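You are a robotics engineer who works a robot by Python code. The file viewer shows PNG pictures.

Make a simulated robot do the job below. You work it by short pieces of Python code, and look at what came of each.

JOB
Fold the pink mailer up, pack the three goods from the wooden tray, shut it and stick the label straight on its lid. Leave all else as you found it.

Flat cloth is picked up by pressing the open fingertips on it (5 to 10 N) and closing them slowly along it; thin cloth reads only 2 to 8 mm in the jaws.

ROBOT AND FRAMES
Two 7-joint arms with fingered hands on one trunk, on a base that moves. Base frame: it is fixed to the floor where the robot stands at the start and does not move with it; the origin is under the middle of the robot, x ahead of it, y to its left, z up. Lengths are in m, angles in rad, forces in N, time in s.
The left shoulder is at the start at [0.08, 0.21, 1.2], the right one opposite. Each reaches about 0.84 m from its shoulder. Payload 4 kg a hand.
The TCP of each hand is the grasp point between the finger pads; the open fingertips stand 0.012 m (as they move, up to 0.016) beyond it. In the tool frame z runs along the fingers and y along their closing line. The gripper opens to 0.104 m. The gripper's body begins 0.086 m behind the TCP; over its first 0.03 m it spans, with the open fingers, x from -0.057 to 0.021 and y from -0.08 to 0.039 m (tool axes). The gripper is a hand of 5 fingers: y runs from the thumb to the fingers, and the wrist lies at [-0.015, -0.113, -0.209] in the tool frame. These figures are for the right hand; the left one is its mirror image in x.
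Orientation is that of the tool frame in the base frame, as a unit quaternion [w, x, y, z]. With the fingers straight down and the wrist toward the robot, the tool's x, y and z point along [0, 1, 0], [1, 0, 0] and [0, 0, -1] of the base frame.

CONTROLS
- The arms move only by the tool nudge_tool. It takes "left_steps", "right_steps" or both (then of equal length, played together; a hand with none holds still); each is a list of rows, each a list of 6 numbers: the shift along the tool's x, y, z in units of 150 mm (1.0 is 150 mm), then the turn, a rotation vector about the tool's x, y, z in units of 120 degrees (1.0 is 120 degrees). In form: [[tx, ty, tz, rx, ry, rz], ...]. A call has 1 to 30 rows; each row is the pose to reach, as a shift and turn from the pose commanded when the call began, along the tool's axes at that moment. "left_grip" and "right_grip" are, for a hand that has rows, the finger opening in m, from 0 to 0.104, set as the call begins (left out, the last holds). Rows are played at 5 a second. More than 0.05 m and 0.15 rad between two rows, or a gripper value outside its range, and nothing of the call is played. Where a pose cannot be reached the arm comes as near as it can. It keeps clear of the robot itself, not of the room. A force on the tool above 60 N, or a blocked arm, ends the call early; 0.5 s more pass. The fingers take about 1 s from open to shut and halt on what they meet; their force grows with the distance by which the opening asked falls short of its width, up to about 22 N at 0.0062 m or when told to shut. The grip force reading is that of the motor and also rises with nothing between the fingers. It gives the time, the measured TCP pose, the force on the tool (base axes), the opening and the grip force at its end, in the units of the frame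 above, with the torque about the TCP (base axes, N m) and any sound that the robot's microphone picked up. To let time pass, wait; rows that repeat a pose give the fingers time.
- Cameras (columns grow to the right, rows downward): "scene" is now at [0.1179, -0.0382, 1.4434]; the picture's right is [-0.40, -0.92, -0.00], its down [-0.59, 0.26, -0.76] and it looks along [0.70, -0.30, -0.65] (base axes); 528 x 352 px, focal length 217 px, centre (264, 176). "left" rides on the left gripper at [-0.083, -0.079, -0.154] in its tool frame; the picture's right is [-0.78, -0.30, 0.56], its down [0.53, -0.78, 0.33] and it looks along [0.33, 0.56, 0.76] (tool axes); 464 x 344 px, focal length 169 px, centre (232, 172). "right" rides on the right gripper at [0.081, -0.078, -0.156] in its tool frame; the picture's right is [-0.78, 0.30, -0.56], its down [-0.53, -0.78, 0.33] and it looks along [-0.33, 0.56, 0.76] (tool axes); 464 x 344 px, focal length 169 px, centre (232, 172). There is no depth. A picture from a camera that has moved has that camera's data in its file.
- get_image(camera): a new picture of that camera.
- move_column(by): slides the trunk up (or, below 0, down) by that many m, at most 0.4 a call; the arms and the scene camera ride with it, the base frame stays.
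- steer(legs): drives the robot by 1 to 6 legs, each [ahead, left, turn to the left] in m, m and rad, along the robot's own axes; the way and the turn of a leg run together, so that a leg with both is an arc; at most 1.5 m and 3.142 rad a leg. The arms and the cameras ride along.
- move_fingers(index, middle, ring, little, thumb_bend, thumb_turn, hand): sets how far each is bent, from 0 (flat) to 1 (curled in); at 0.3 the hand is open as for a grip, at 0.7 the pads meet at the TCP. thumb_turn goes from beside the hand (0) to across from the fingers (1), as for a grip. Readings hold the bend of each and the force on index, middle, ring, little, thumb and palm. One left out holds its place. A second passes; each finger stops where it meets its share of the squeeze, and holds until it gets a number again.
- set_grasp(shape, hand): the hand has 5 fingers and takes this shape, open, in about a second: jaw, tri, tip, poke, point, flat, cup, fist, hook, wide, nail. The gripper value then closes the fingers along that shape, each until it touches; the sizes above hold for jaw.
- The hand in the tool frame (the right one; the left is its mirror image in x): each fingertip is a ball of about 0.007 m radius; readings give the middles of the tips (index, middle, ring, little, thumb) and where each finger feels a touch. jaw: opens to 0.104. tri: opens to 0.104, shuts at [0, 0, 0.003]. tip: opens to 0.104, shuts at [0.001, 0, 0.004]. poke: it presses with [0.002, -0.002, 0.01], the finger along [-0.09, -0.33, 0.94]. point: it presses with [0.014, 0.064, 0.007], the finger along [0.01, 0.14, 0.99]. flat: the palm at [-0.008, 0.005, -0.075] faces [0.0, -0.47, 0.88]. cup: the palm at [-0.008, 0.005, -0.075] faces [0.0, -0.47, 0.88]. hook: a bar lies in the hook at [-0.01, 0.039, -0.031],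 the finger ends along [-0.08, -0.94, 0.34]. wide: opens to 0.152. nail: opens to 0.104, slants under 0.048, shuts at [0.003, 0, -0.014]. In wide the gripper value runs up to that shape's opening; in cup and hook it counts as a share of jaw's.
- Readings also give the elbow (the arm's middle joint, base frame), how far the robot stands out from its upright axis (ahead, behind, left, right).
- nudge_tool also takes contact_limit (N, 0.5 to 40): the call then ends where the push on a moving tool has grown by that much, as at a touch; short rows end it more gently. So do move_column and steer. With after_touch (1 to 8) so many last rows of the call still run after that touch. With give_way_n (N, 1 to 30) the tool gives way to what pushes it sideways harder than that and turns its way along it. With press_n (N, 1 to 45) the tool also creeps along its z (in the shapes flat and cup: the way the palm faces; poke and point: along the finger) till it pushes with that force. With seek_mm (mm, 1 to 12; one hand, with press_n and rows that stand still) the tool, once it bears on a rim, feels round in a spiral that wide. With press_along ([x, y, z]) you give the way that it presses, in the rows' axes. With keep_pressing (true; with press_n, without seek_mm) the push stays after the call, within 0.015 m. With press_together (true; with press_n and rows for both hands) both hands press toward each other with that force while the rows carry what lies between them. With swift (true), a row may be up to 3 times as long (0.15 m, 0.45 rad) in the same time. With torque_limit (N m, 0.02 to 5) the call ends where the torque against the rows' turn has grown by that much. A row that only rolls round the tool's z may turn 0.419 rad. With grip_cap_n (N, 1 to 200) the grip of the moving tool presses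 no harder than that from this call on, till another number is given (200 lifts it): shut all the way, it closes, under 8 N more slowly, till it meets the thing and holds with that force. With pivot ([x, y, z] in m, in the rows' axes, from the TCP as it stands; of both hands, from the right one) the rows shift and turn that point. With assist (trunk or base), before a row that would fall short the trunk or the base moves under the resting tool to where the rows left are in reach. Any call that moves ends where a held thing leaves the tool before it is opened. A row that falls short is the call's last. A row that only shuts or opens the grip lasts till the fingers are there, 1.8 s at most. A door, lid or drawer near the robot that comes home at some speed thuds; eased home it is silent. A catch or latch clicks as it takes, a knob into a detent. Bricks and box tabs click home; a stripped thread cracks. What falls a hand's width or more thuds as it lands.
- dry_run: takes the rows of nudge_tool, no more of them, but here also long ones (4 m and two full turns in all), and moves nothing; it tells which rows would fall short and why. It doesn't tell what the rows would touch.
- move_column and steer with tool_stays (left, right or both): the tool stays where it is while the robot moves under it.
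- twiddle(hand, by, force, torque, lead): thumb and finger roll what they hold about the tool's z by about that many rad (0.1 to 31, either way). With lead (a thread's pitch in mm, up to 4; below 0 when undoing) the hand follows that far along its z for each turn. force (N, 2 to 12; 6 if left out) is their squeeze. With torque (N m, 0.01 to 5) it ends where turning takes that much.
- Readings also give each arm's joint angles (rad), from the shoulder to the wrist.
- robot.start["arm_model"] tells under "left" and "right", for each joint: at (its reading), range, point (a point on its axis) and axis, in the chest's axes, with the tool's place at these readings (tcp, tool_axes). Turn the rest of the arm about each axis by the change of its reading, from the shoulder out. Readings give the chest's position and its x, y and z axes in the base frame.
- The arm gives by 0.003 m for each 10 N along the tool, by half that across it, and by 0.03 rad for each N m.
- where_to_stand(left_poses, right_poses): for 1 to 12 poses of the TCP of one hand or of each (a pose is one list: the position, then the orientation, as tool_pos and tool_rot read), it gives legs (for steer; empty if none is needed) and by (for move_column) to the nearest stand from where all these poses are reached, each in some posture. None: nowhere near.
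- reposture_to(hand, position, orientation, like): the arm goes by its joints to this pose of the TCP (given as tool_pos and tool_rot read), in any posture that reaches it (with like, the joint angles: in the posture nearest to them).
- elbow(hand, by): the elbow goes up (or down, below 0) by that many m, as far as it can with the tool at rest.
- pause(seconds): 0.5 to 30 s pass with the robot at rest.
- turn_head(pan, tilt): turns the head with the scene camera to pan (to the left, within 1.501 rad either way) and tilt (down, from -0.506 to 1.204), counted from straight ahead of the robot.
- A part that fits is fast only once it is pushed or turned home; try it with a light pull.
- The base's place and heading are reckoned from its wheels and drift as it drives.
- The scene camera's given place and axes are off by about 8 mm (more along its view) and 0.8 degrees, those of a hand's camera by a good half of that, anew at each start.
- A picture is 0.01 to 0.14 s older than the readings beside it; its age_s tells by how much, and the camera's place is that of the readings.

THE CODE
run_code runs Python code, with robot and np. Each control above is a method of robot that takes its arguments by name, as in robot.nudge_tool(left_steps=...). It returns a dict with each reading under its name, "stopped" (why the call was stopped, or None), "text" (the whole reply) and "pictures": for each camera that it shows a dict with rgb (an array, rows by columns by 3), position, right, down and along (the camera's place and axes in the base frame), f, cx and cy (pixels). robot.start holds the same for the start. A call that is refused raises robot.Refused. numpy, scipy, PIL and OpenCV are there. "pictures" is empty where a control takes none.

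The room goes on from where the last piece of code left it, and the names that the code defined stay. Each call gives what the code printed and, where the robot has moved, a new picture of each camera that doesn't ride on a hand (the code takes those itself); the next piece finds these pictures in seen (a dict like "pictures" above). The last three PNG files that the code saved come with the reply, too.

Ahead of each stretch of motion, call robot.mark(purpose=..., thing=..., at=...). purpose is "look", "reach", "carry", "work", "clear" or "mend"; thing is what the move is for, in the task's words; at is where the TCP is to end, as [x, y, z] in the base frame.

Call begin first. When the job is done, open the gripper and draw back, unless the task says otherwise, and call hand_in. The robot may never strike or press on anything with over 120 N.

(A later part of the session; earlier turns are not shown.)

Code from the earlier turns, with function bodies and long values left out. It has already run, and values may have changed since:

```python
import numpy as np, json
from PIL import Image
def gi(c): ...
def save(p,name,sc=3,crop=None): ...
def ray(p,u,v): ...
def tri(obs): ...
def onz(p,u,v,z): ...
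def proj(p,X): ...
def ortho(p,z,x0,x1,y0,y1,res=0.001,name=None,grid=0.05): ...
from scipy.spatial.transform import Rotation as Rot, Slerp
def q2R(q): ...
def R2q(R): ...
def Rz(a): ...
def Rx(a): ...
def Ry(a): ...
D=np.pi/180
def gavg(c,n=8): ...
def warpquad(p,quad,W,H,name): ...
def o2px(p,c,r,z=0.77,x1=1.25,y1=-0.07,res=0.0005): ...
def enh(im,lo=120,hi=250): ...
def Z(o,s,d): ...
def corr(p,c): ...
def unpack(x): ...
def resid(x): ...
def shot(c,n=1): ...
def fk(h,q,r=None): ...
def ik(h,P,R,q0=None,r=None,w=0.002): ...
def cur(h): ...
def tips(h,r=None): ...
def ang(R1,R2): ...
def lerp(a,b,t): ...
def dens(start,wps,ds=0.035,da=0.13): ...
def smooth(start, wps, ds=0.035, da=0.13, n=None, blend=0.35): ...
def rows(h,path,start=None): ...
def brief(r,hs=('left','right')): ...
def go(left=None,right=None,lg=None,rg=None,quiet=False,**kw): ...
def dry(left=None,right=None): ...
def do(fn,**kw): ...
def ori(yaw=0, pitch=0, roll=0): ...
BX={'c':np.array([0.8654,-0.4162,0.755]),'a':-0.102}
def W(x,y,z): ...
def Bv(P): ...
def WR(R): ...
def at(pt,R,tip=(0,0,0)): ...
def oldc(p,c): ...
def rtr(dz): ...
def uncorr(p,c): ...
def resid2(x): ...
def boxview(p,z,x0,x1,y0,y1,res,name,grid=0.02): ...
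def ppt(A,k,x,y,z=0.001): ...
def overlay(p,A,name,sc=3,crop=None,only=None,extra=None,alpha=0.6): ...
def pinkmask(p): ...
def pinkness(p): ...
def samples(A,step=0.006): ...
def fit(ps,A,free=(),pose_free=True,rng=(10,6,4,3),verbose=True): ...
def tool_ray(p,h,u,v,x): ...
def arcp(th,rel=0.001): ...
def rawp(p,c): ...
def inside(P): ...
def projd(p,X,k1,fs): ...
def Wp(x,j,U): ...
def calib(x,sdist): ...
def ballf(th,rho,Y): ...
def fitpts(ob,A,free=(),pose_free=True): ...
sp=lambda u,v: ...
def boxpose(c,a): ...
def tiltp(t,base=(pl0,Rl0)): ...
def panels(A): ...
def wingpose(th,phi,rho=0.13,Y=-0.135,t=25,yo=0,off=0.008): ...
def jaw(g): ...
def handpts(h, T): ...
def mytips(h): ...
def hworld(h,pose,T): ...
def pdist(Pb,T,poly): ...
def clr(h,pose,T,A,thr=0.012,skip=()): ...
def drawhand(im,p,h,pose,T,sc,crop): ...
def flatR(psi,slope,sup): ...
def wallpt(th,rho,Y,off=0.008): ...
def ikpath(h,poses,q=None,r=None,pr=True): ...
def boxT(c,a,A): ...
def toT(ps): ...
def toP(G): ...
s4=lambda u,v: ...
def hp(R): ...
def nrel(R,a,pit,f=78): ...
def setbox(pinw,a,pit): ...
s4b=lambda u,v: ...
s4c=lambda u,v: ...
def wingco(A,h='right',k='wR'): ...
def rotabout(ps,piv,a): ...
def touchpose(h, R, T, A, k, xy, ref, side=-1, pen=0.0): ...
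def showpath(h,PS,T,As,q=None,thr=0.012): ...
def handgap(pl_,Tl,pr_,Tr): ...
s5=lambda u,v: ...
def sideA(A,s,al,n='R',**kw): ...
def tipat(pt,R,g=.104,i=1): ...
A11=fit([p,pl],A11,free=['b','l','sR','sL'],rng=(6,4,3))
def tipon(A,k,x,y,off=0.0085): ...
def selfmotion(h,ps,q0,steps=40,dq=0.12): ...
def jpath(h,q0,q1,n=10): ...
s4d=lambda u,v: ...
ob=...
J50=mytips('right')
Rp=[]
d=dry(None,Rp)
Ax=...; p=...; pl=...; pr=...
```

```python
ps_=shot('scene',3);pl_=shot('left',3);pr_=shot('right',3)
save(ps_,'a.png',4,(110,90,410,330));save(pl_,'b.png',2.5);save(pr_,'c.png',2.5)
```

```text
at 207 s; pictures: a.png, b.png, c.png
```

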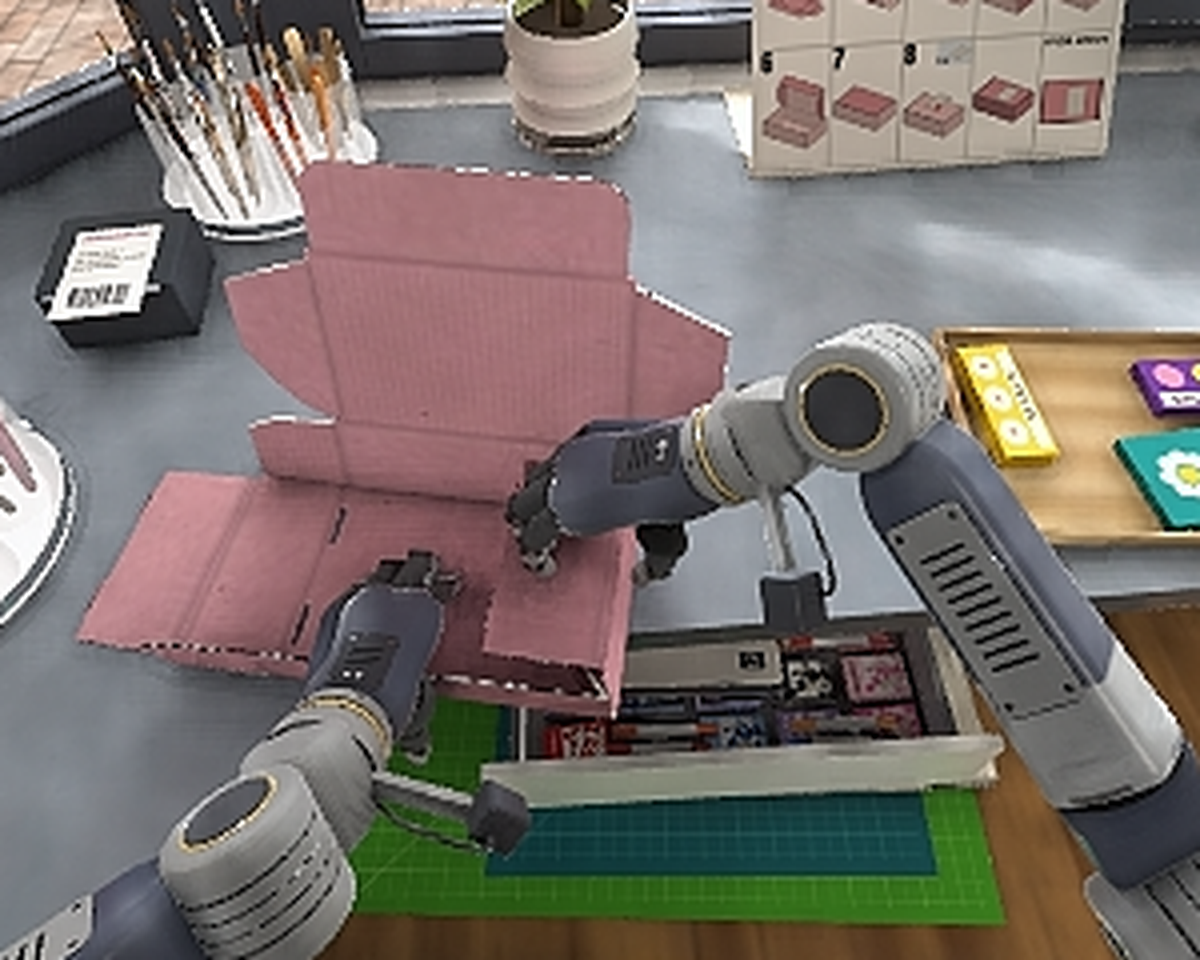

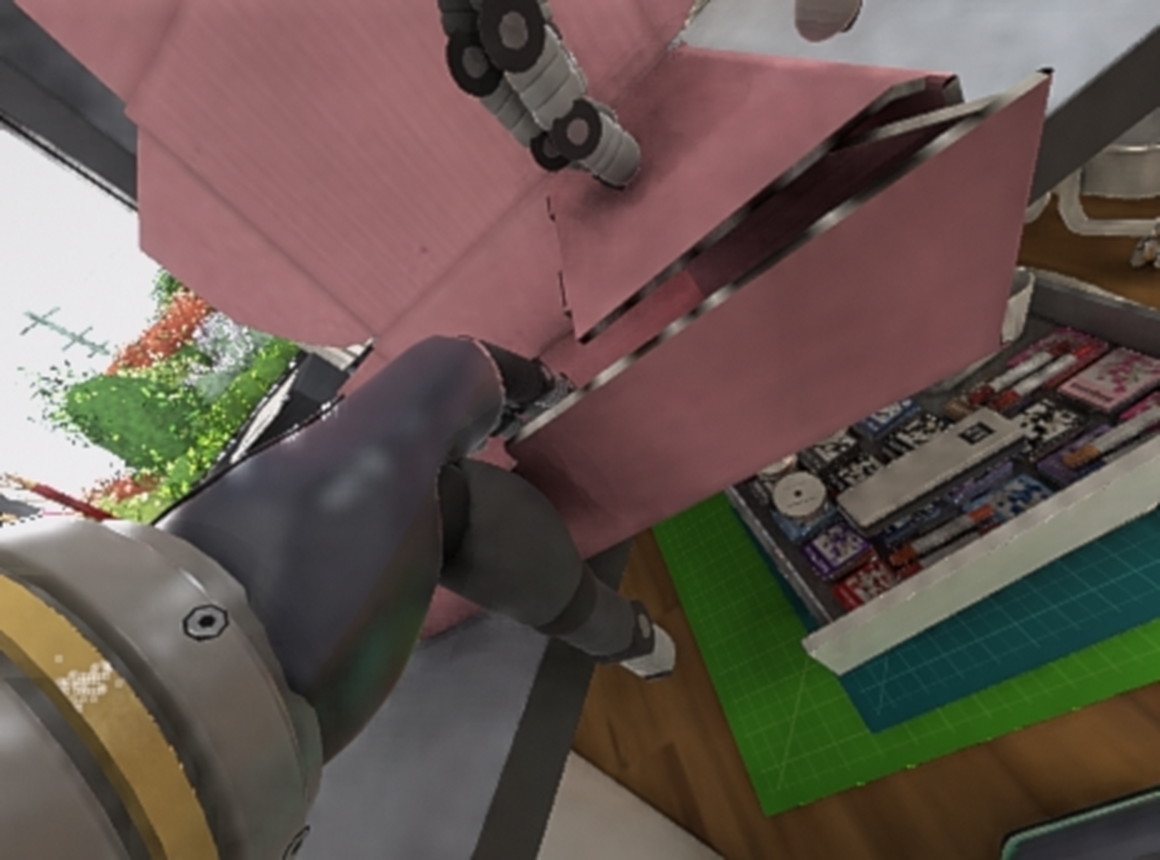

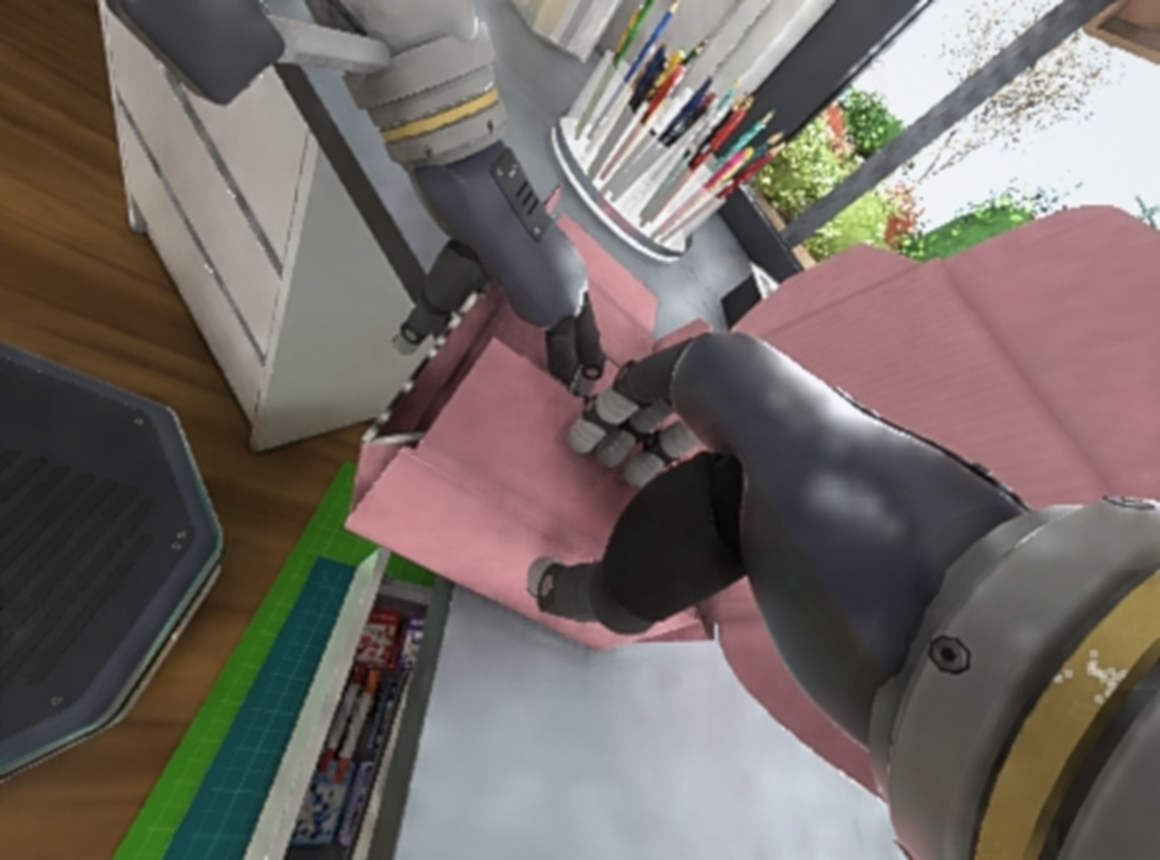

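```python
A=sideA(A11,95,85,efR=115,b=72)
ob=[(pl_,'f',(-0.155,-0.122),np.array([1048,72])/2.5),(pl_,'f',(-0.079,-0.122),np.array([1003,340])/2.5),(pl_,'iR',(-0.0745,-0.281),np.array([582,343])/2.5),(pl_,'sR',(-0.081,-0.2005),np.array([955,80])/2.5),
(pr_,'sR',(-0.081,-0.124),np.array([347,527])/2.5),(pr_,'sR',(-0.081,-0.2005),np.array([403,450])/2.5),(pr_,'iR',(-0.0745,-0.281),np.array([497,340])/2.5),(pr_,'f',(-0.155,-0.122),np.array([363,440])/2.5),
(ps_,'iR',(-0.0745,-0.281),s4d(485,652)),(ps_,'f',(-0.155,-0.122),s4d(612,714)),(ps_,'iL',(-0.0745,0.281),s4d(78,637)),(ps_,'iL',(0.0745,0.281),s4d(165,472)),(ps_,'l',(0.311,0.1125),s4d(311,254)),(ps_,'l',(0.311,-0.1125),s4d(631,280))]
bx0=dict(BX)
A12=fitpts(ob,A,('f','b','l','sR','pR','iR','pitch','roll'))
overlay(pl_,A12,'b.png',2.5);overlay(pr_,A12,'c.png',2.5);overlay(ps_,A12,'a.png',4,(110,90,410,330))
print(np.round(Bv(tips('right')),4))
```

```text
fitpts [ 0.7184 -0.306   0.7515] -11.95 {'f': 79.5, 'b': 46.7, 'l': 40.3, 'sR': 94.8, 'pR': 38.4, 'iR': 50.8, 'pitch': -1.3, 'roll': -1.5} [ 0.1 -0.3 -2.5  1.2 -1.1 -0.4 -1.6 -1.3 -2.6  1.7 -2.5  0.2 -3.5  0.7
 -2.   1.5 -1.   0.4 -2.1 -3.6  0.3  0.2  1.5 -0.9  0.1  0.4 -0.4 -0.4]
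[[-0.0179 -0.0665  0.0839]
 [-0.0011 -0.0647  0.0846]
 [ 0.0157 -0.0677  0.0871]
 [ 0.0302 -0.067   0.1004]
 [-0.0117 -0.1324  0.0758]]
at 207 s; pictures: b.png, c.png, a.png
```

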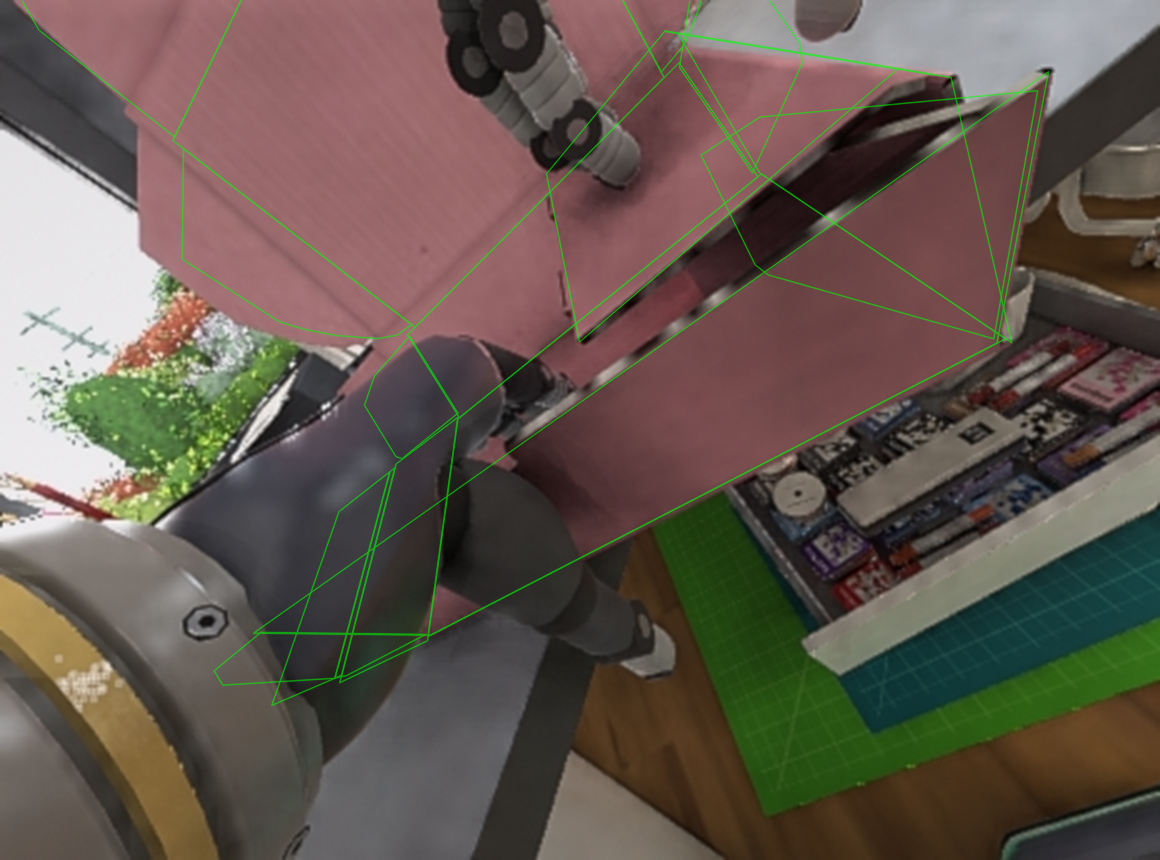

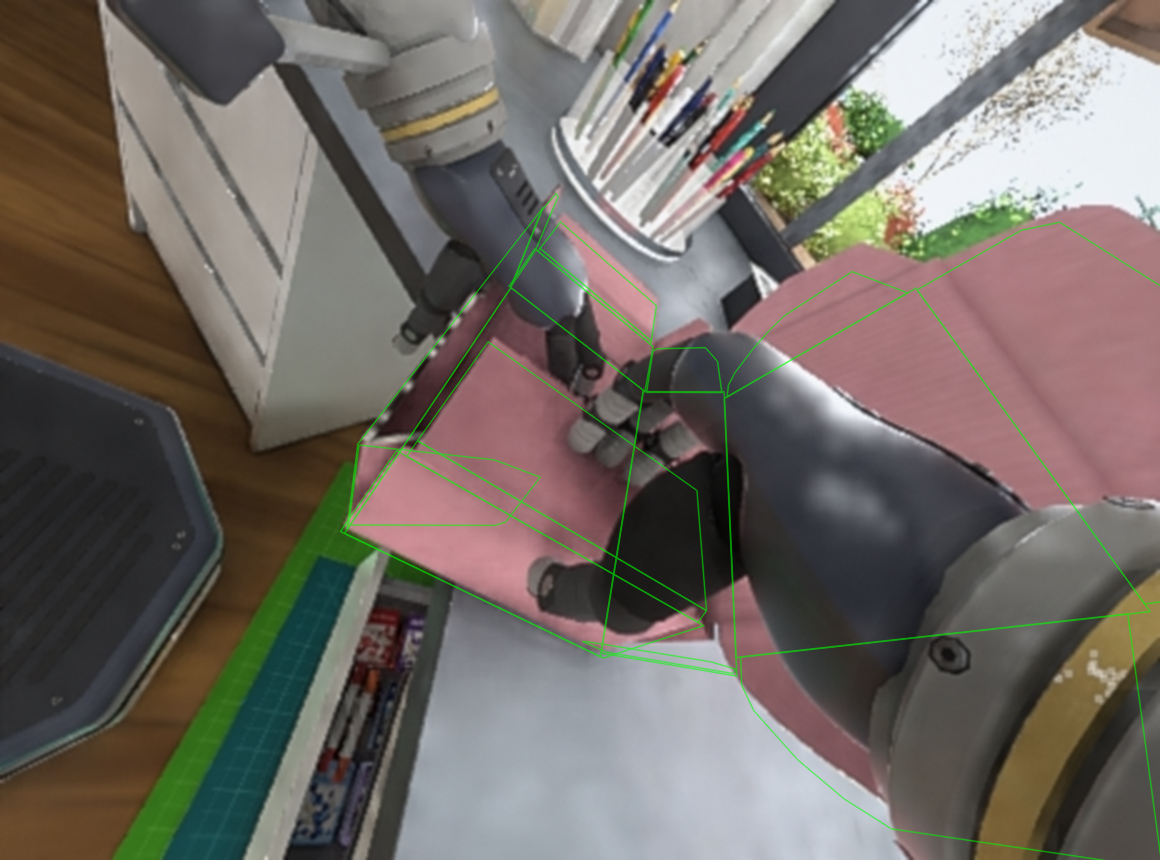

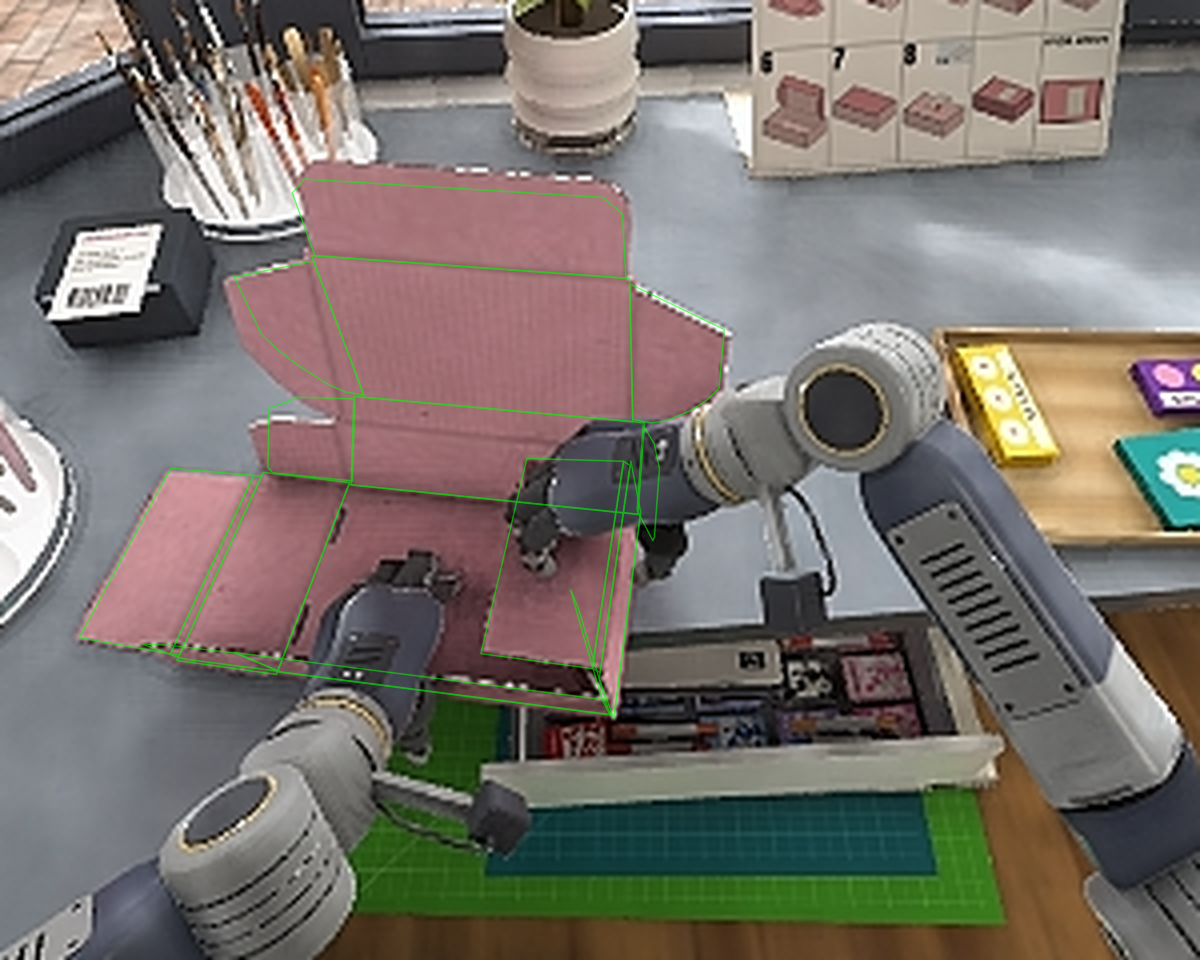

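```python
BX.update(bx0)
A=sideA(A11,95,88,efR=120,b=72,ebR=110)
A12=fitpts(ob,A,('f','b','sR','pR','iR'))
def bright(p,crop,sc,name,g=0.55):
    im=Image.fromarray(p['rgb']).crop(crop);im=im.resize((int(im.width*sc),int(im.height*sc)),Image.LANCZOS)
    a=(np.array(im)/255.)**g*255;Image.fromarray(a.astype(np.uint8)).save(name)
pl_=shot('left',8);pr_=shot('right',8);ps_=shot('scene',8)
bright(pl_,(200,0,440,180),5,'a.png');bright(pr_,(120,110,320,280),6,'b.png');bright(ps_,(215,180,295,280),10,'c.png',0.7)
```

```text
fitpts [ 0.718  -0.305   0.7515] -11.91 {'f': 79.6, 'b': 77.3, 'sR': 95.0, 'pR': 54.3, 'iR': 34.4} [ 0.8 -0.2 -3.2  3.7 -1.2 -0.4 -1.1 -0.  -2.8  1.3 -2.2  2.3 -2.9  1.4
 -1.7  3.9 -1.1  0.  -1.6 -3.9 -1.5 -0.8  0.4 -1.7 -1.5 -1.   0.9 -0. ]
at 207 s; pictures: a.png, b.png, c.png
```

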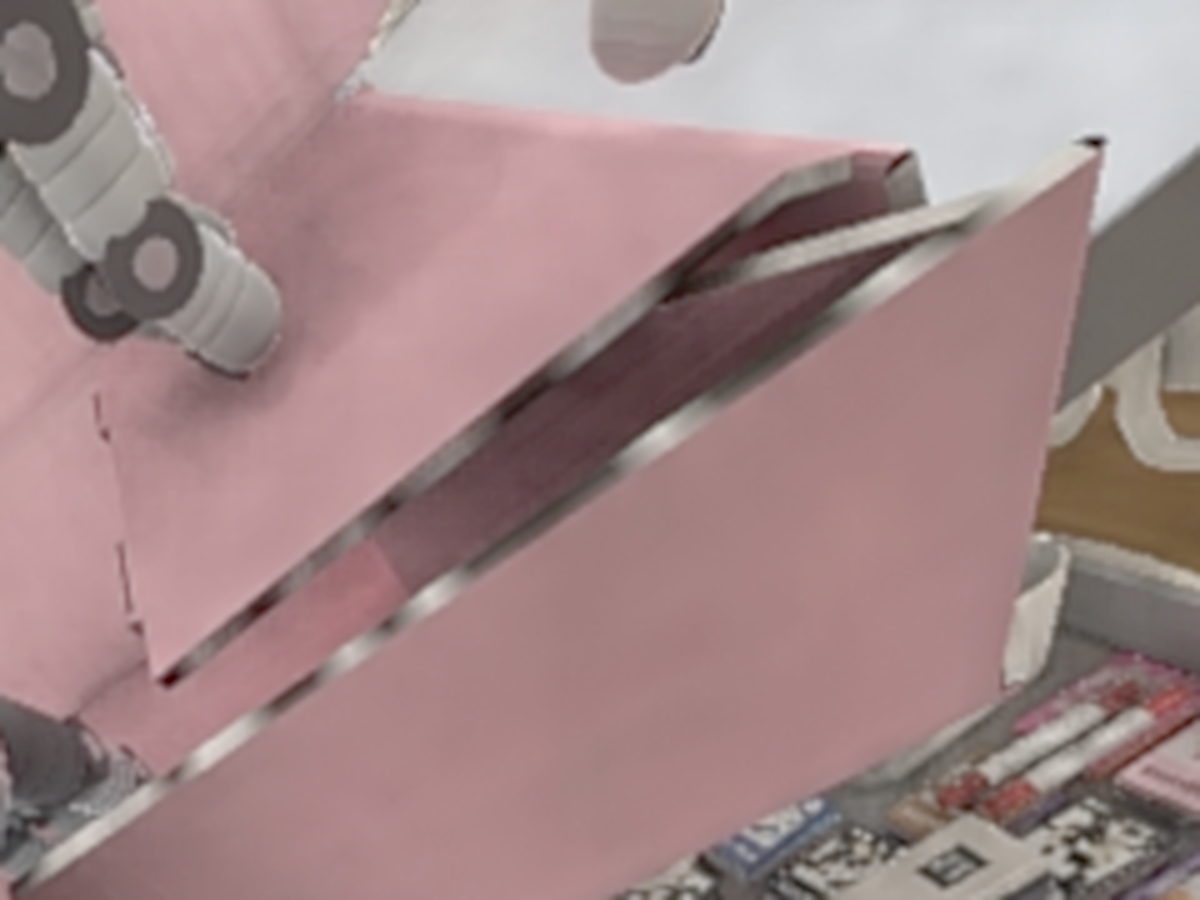

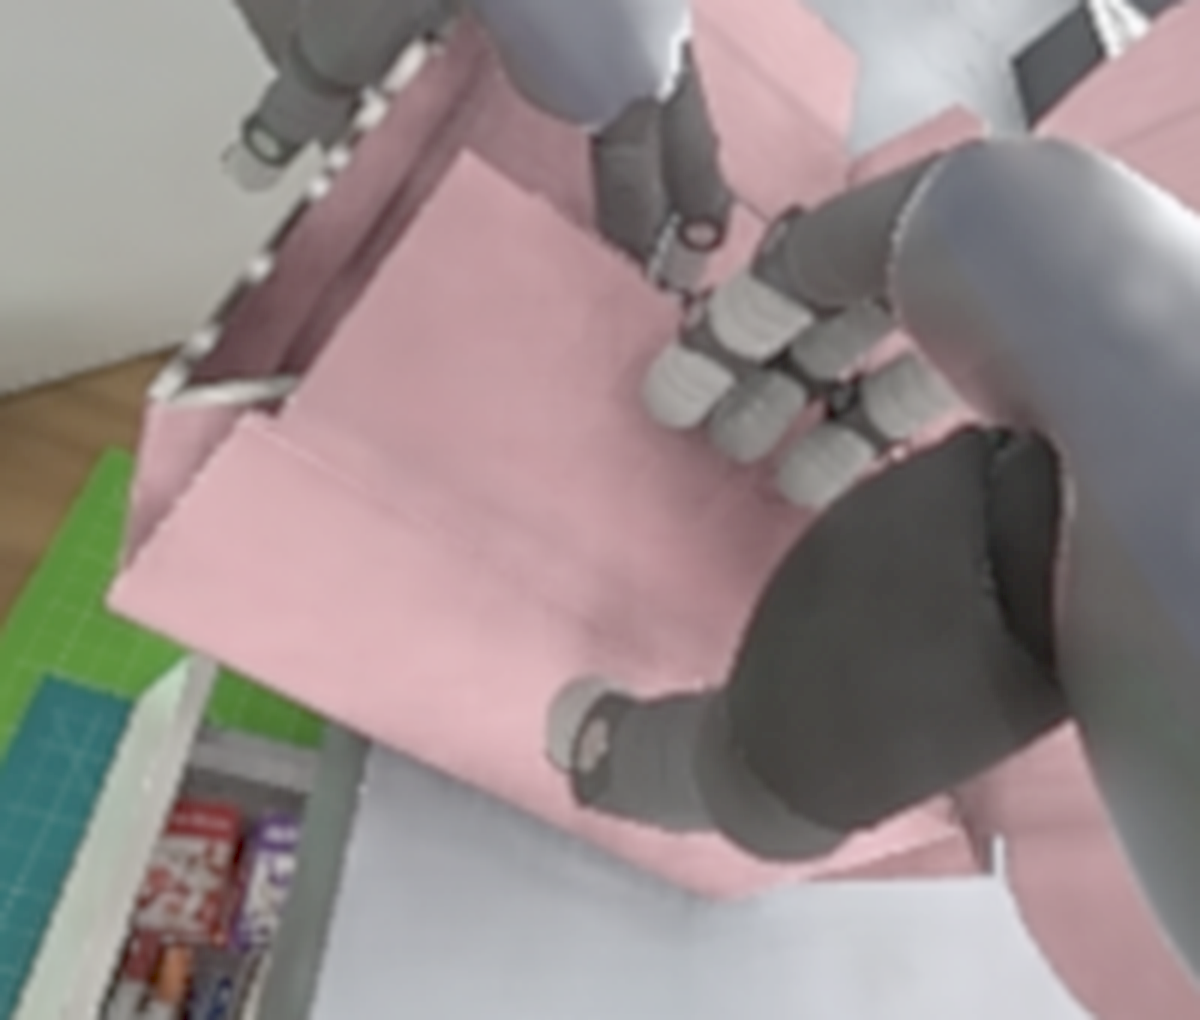

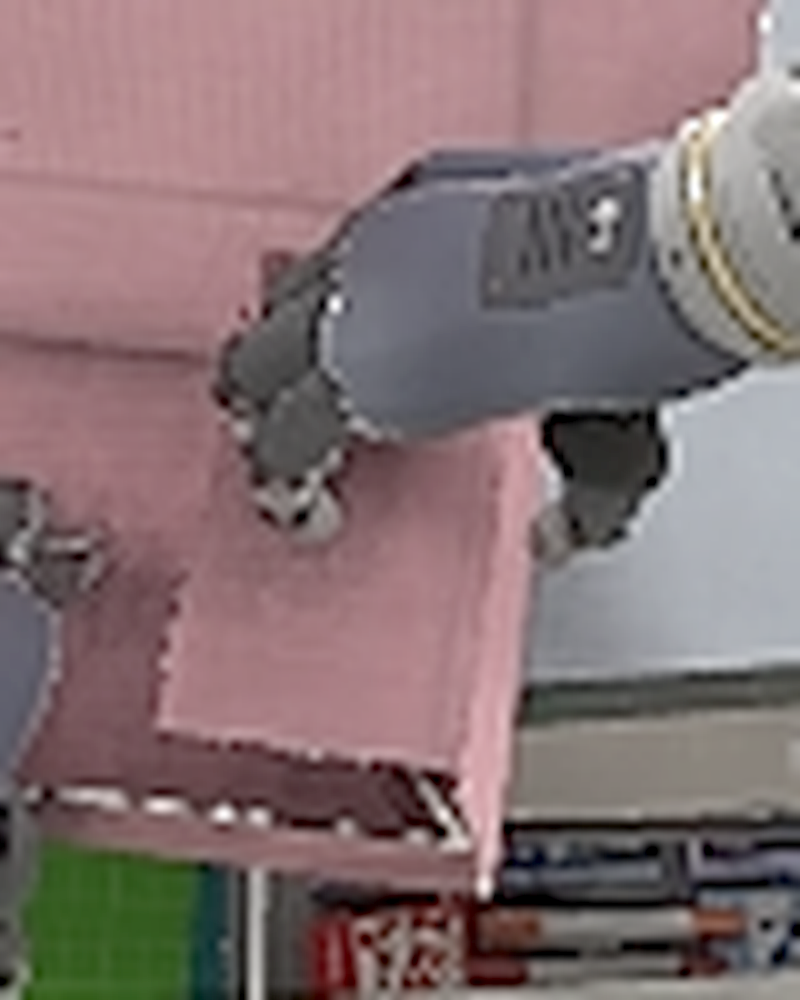

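```python
P0,R0=cur('right');print(np.round(Bv(P0),4),np.round(Rot.from_matrix(WR(ori(90,0)).T@R0).as_rotvec()/D,1))
Yb=Rz(BX['a'])[:,1];Xb=Rz(BX['a'])[:,0];Z=np.array([0,0,1.])
path=[(P0+Z*dz-Yb*dy,R0) for dz,dy in((0.008,0),(0.016,0),(0.021,0.003),(0.025,0.007),(0.028,0.011))]
robot.mark(purpose='mend',thing='right inner wall of the pink mailer',at=[float(v) for v in P0+Z*0.009-Yb*0.011])
r=go(right=path)
print(np.round(Bv(tips('right')),4))
ps_=shot('scene',4);pl_=shot('left',4);pr_=shot('right',4)
bright(pl_,(200,0,440,180),5,'a.png');bright(pr_,(120,110,320,280),6,'b.png');save(ps_,'c.png',4,(110,90,410,330))
```

```text
[-0.0113 -0.1005  0.0831] [-8.3 -0.6 -0.8]
t 208.1 stopped: None
  left pos [0.6651, -0.2792, 0.7469] F [1.5, -0.3, 16.7] T [0.03, -1.07, -0.05] gap 0.1016 ff [0.0, 16.8, 0.0, 0.0, 0.8, 0.4] q [-1.431, -0.656, 0.586, 2.059, 2.681, 0.958, -2.009]
  right pos [0.6848, -0.4143, 0.8439] F [-0.4, 1.2, 3.5] T [0.1, -0.01, 0.04] gap 0.0479 ff [2.0, 0.4, 0.1, 0.1, 0.0, 0.0] q [0.461, 0.562, -0.925, 1.735, 1.016, -1.506, -0.717]
  > left_touch: [-, [0.011, 0.0615, 0.0116], -, -, [-0.0106, -0.0177, -0.0758]]
  > right_touch: [[0.0103, 0.0355, 0.012], [-0.0075, 0.0247, 0.012], -, -, -]
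  > right joints allow a turn about the tool's z of: [1.92, -2.793]
[[-0.016  -0.0807  0.0914]
 [ 0.0011 -0.0878  0.0913]
 [ 0.0176 -0.0817  0.0943]
 [ 0.0323 -0.0803  0.1073]
 [-0.0098 -0.147   0.087 ]]
at 208 s; pictures: scene, a.png, b.png, c.png
```

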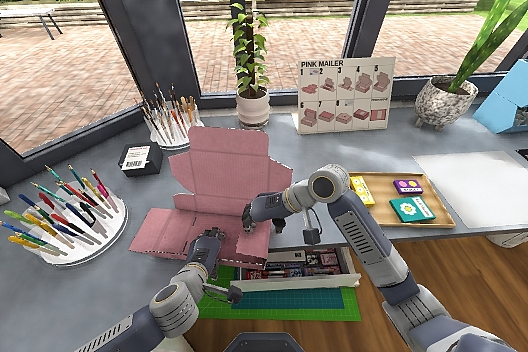

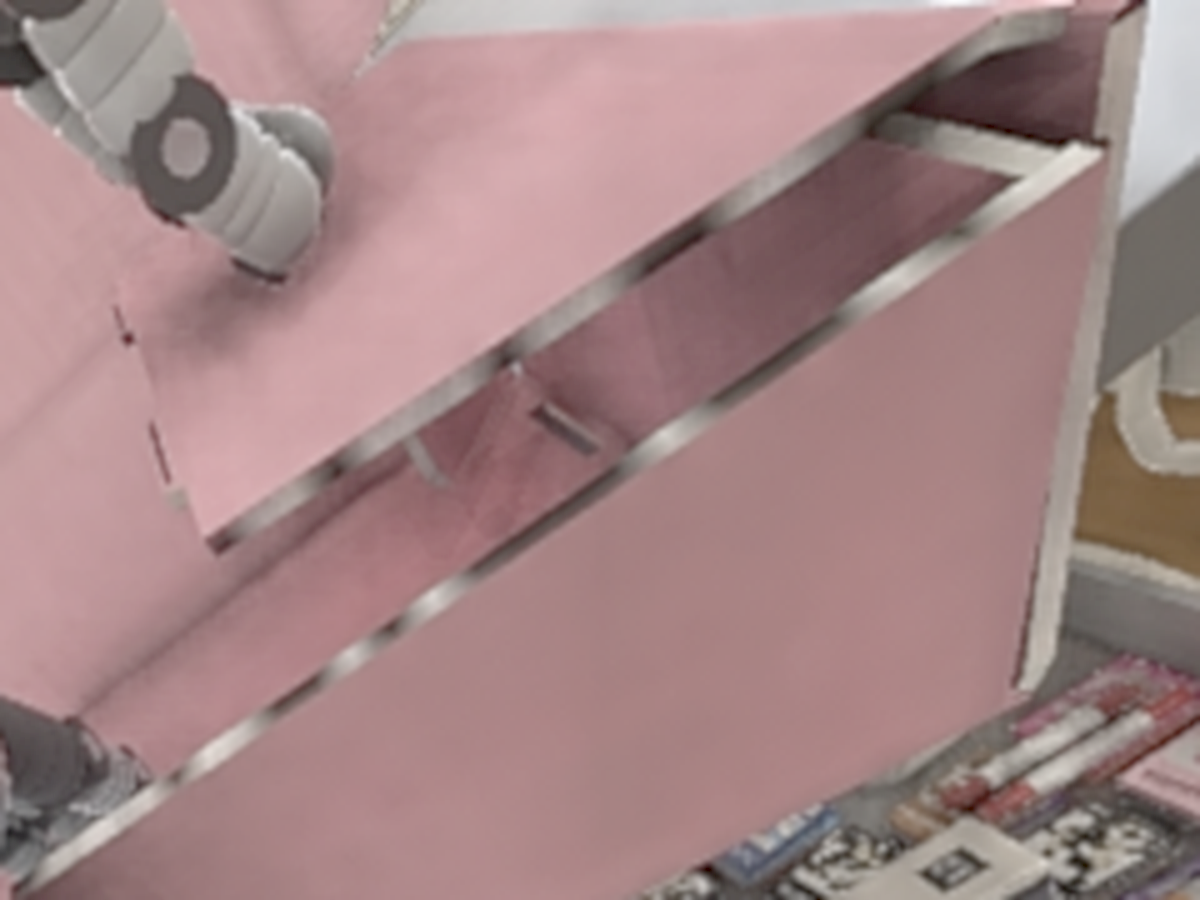

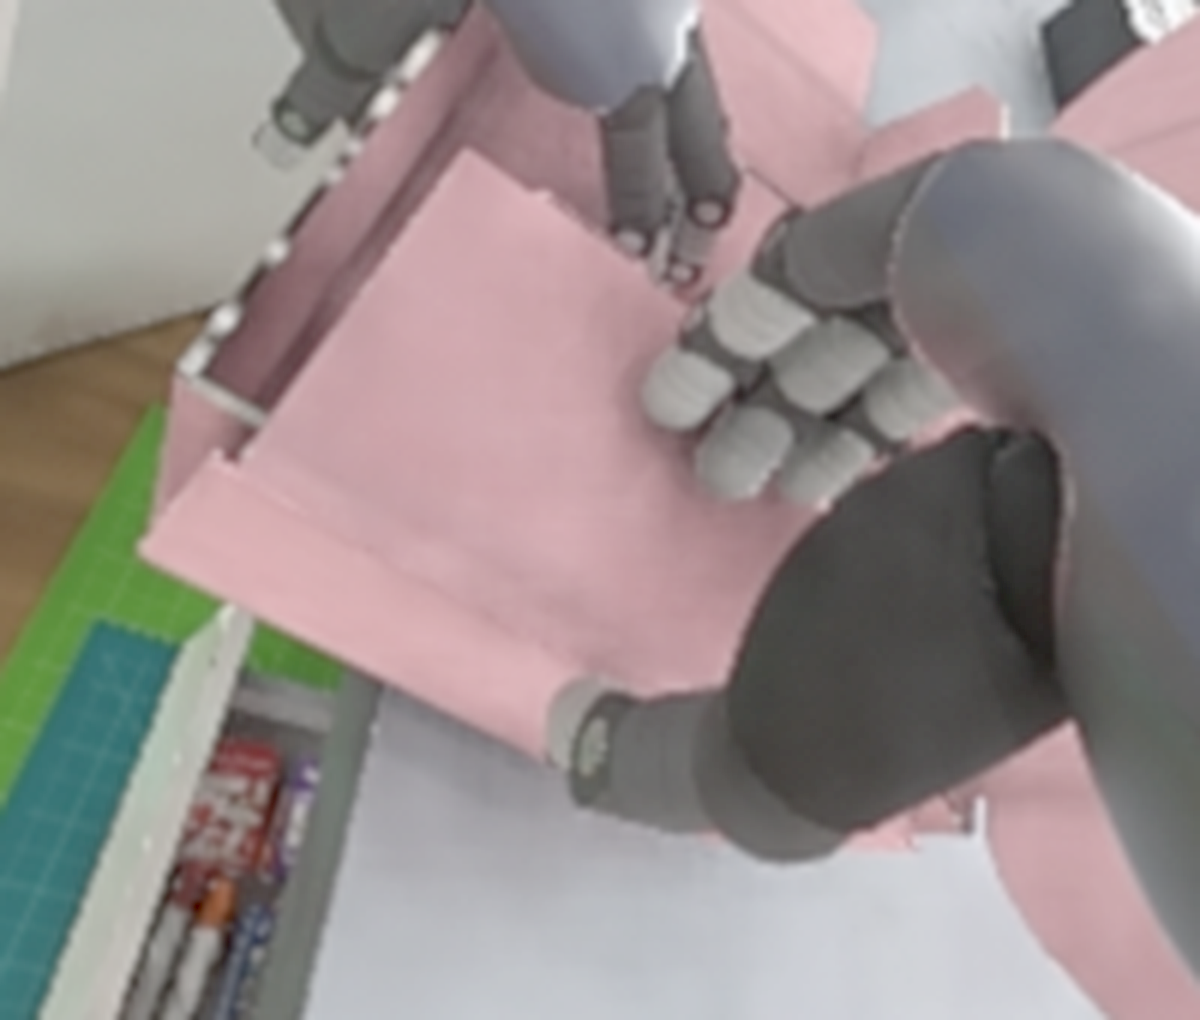

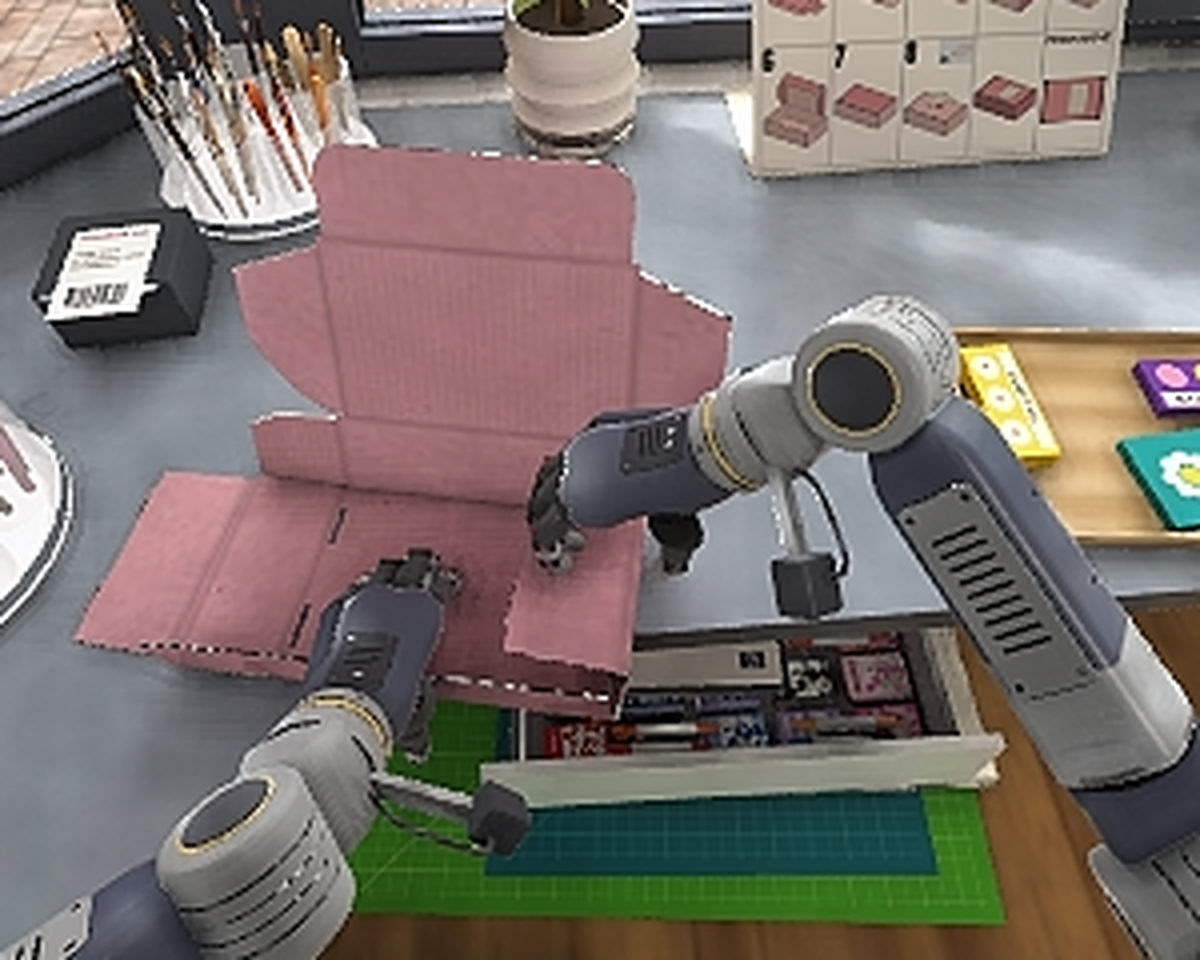

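```python
zl=lambda u,v:np.array([200+u/5,v/5]);zr=lambda u,v:np.array([120+u/6,110+v/6])
A=sideA(A12,85,88,efR=90,b=72,ebR=125)
ob=[(pl_,'f',(-0.155,-0.122),zl(1103,150)),(pl_,'f',(-0.079,-0.122),zl(1020,690)),(pl_,'iR',(-0.0745,-0.281),zl(212,545)),(pl_,'sR',(-0.081,-0.2005),zl(1135,3)),(pl_,'base',(0.079,-0.122),zl(515,368)),
(pr_,'sR',(-0.081,-0.124),zr(140,548)),(pr_,'sR',(-0.081,-0.2005),zr(218,452)),(pr_,'iR',(-0.0745,-0.281),zr(467,150)),(pr_,'f',(-0.155,-0.122),zr(178,375)),
(ps_,'iR',(-0.0745,-0.281),s4d(503,650)),(ps_,'f',(-0.155,-0.122),s4d(615,712)),(ps_,'iL',(-0.0745,0.281),s4d(75,640)),(ps_,'iL',(0.0745,0.281),s4d(165,472)),(ps_,'l',(0.311,0.1125),s4d(321,238)),(ps_,'l',(0.311,-0.1125),s4d(636,264)),(pl_,'ebR',(0.0825,-0.1945),zl(447,487))]
A13=fitpts(ob,A,('f','b','sR','pR','iR','ebR'))
im=overlay(pl_,A13,None,5,(200,0,440,180),only=('ebR','efR','base','sR','iR'));Image.fromarray(((im/255.)**0.6*255).astype(np.uint8)).save('a.png')
bright(pl_,(260,55,340,115),14,'b.png',0.5)
overlay(pr_,A13,'c.png',6,(120,110,320,280))
```

```text
fitpts [ 0.7167 -0.3056  0.7515] -11.9 {'f': 80.5, 'b': 72.7, 'sR': 84.4, 'pR': 48.8, 'iR': 42.8, 'ebR': 117.8} [ 0.6 -1.4 -4.   3.4 -1.5 -0.2 -0.7  1.5  1.5  1.5 -2.2  2.4 -3.8  3.4
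 -2.6  1.9 -2.2  3.2  0.1  0.6 -1.8 -2.8 -1.2 -0.8  0.1 -1.3 -1.3  0.1
  0.8  0.8 -0.6 -1. ]
at 208 s; pictures: a.png, b.png, c.png
```

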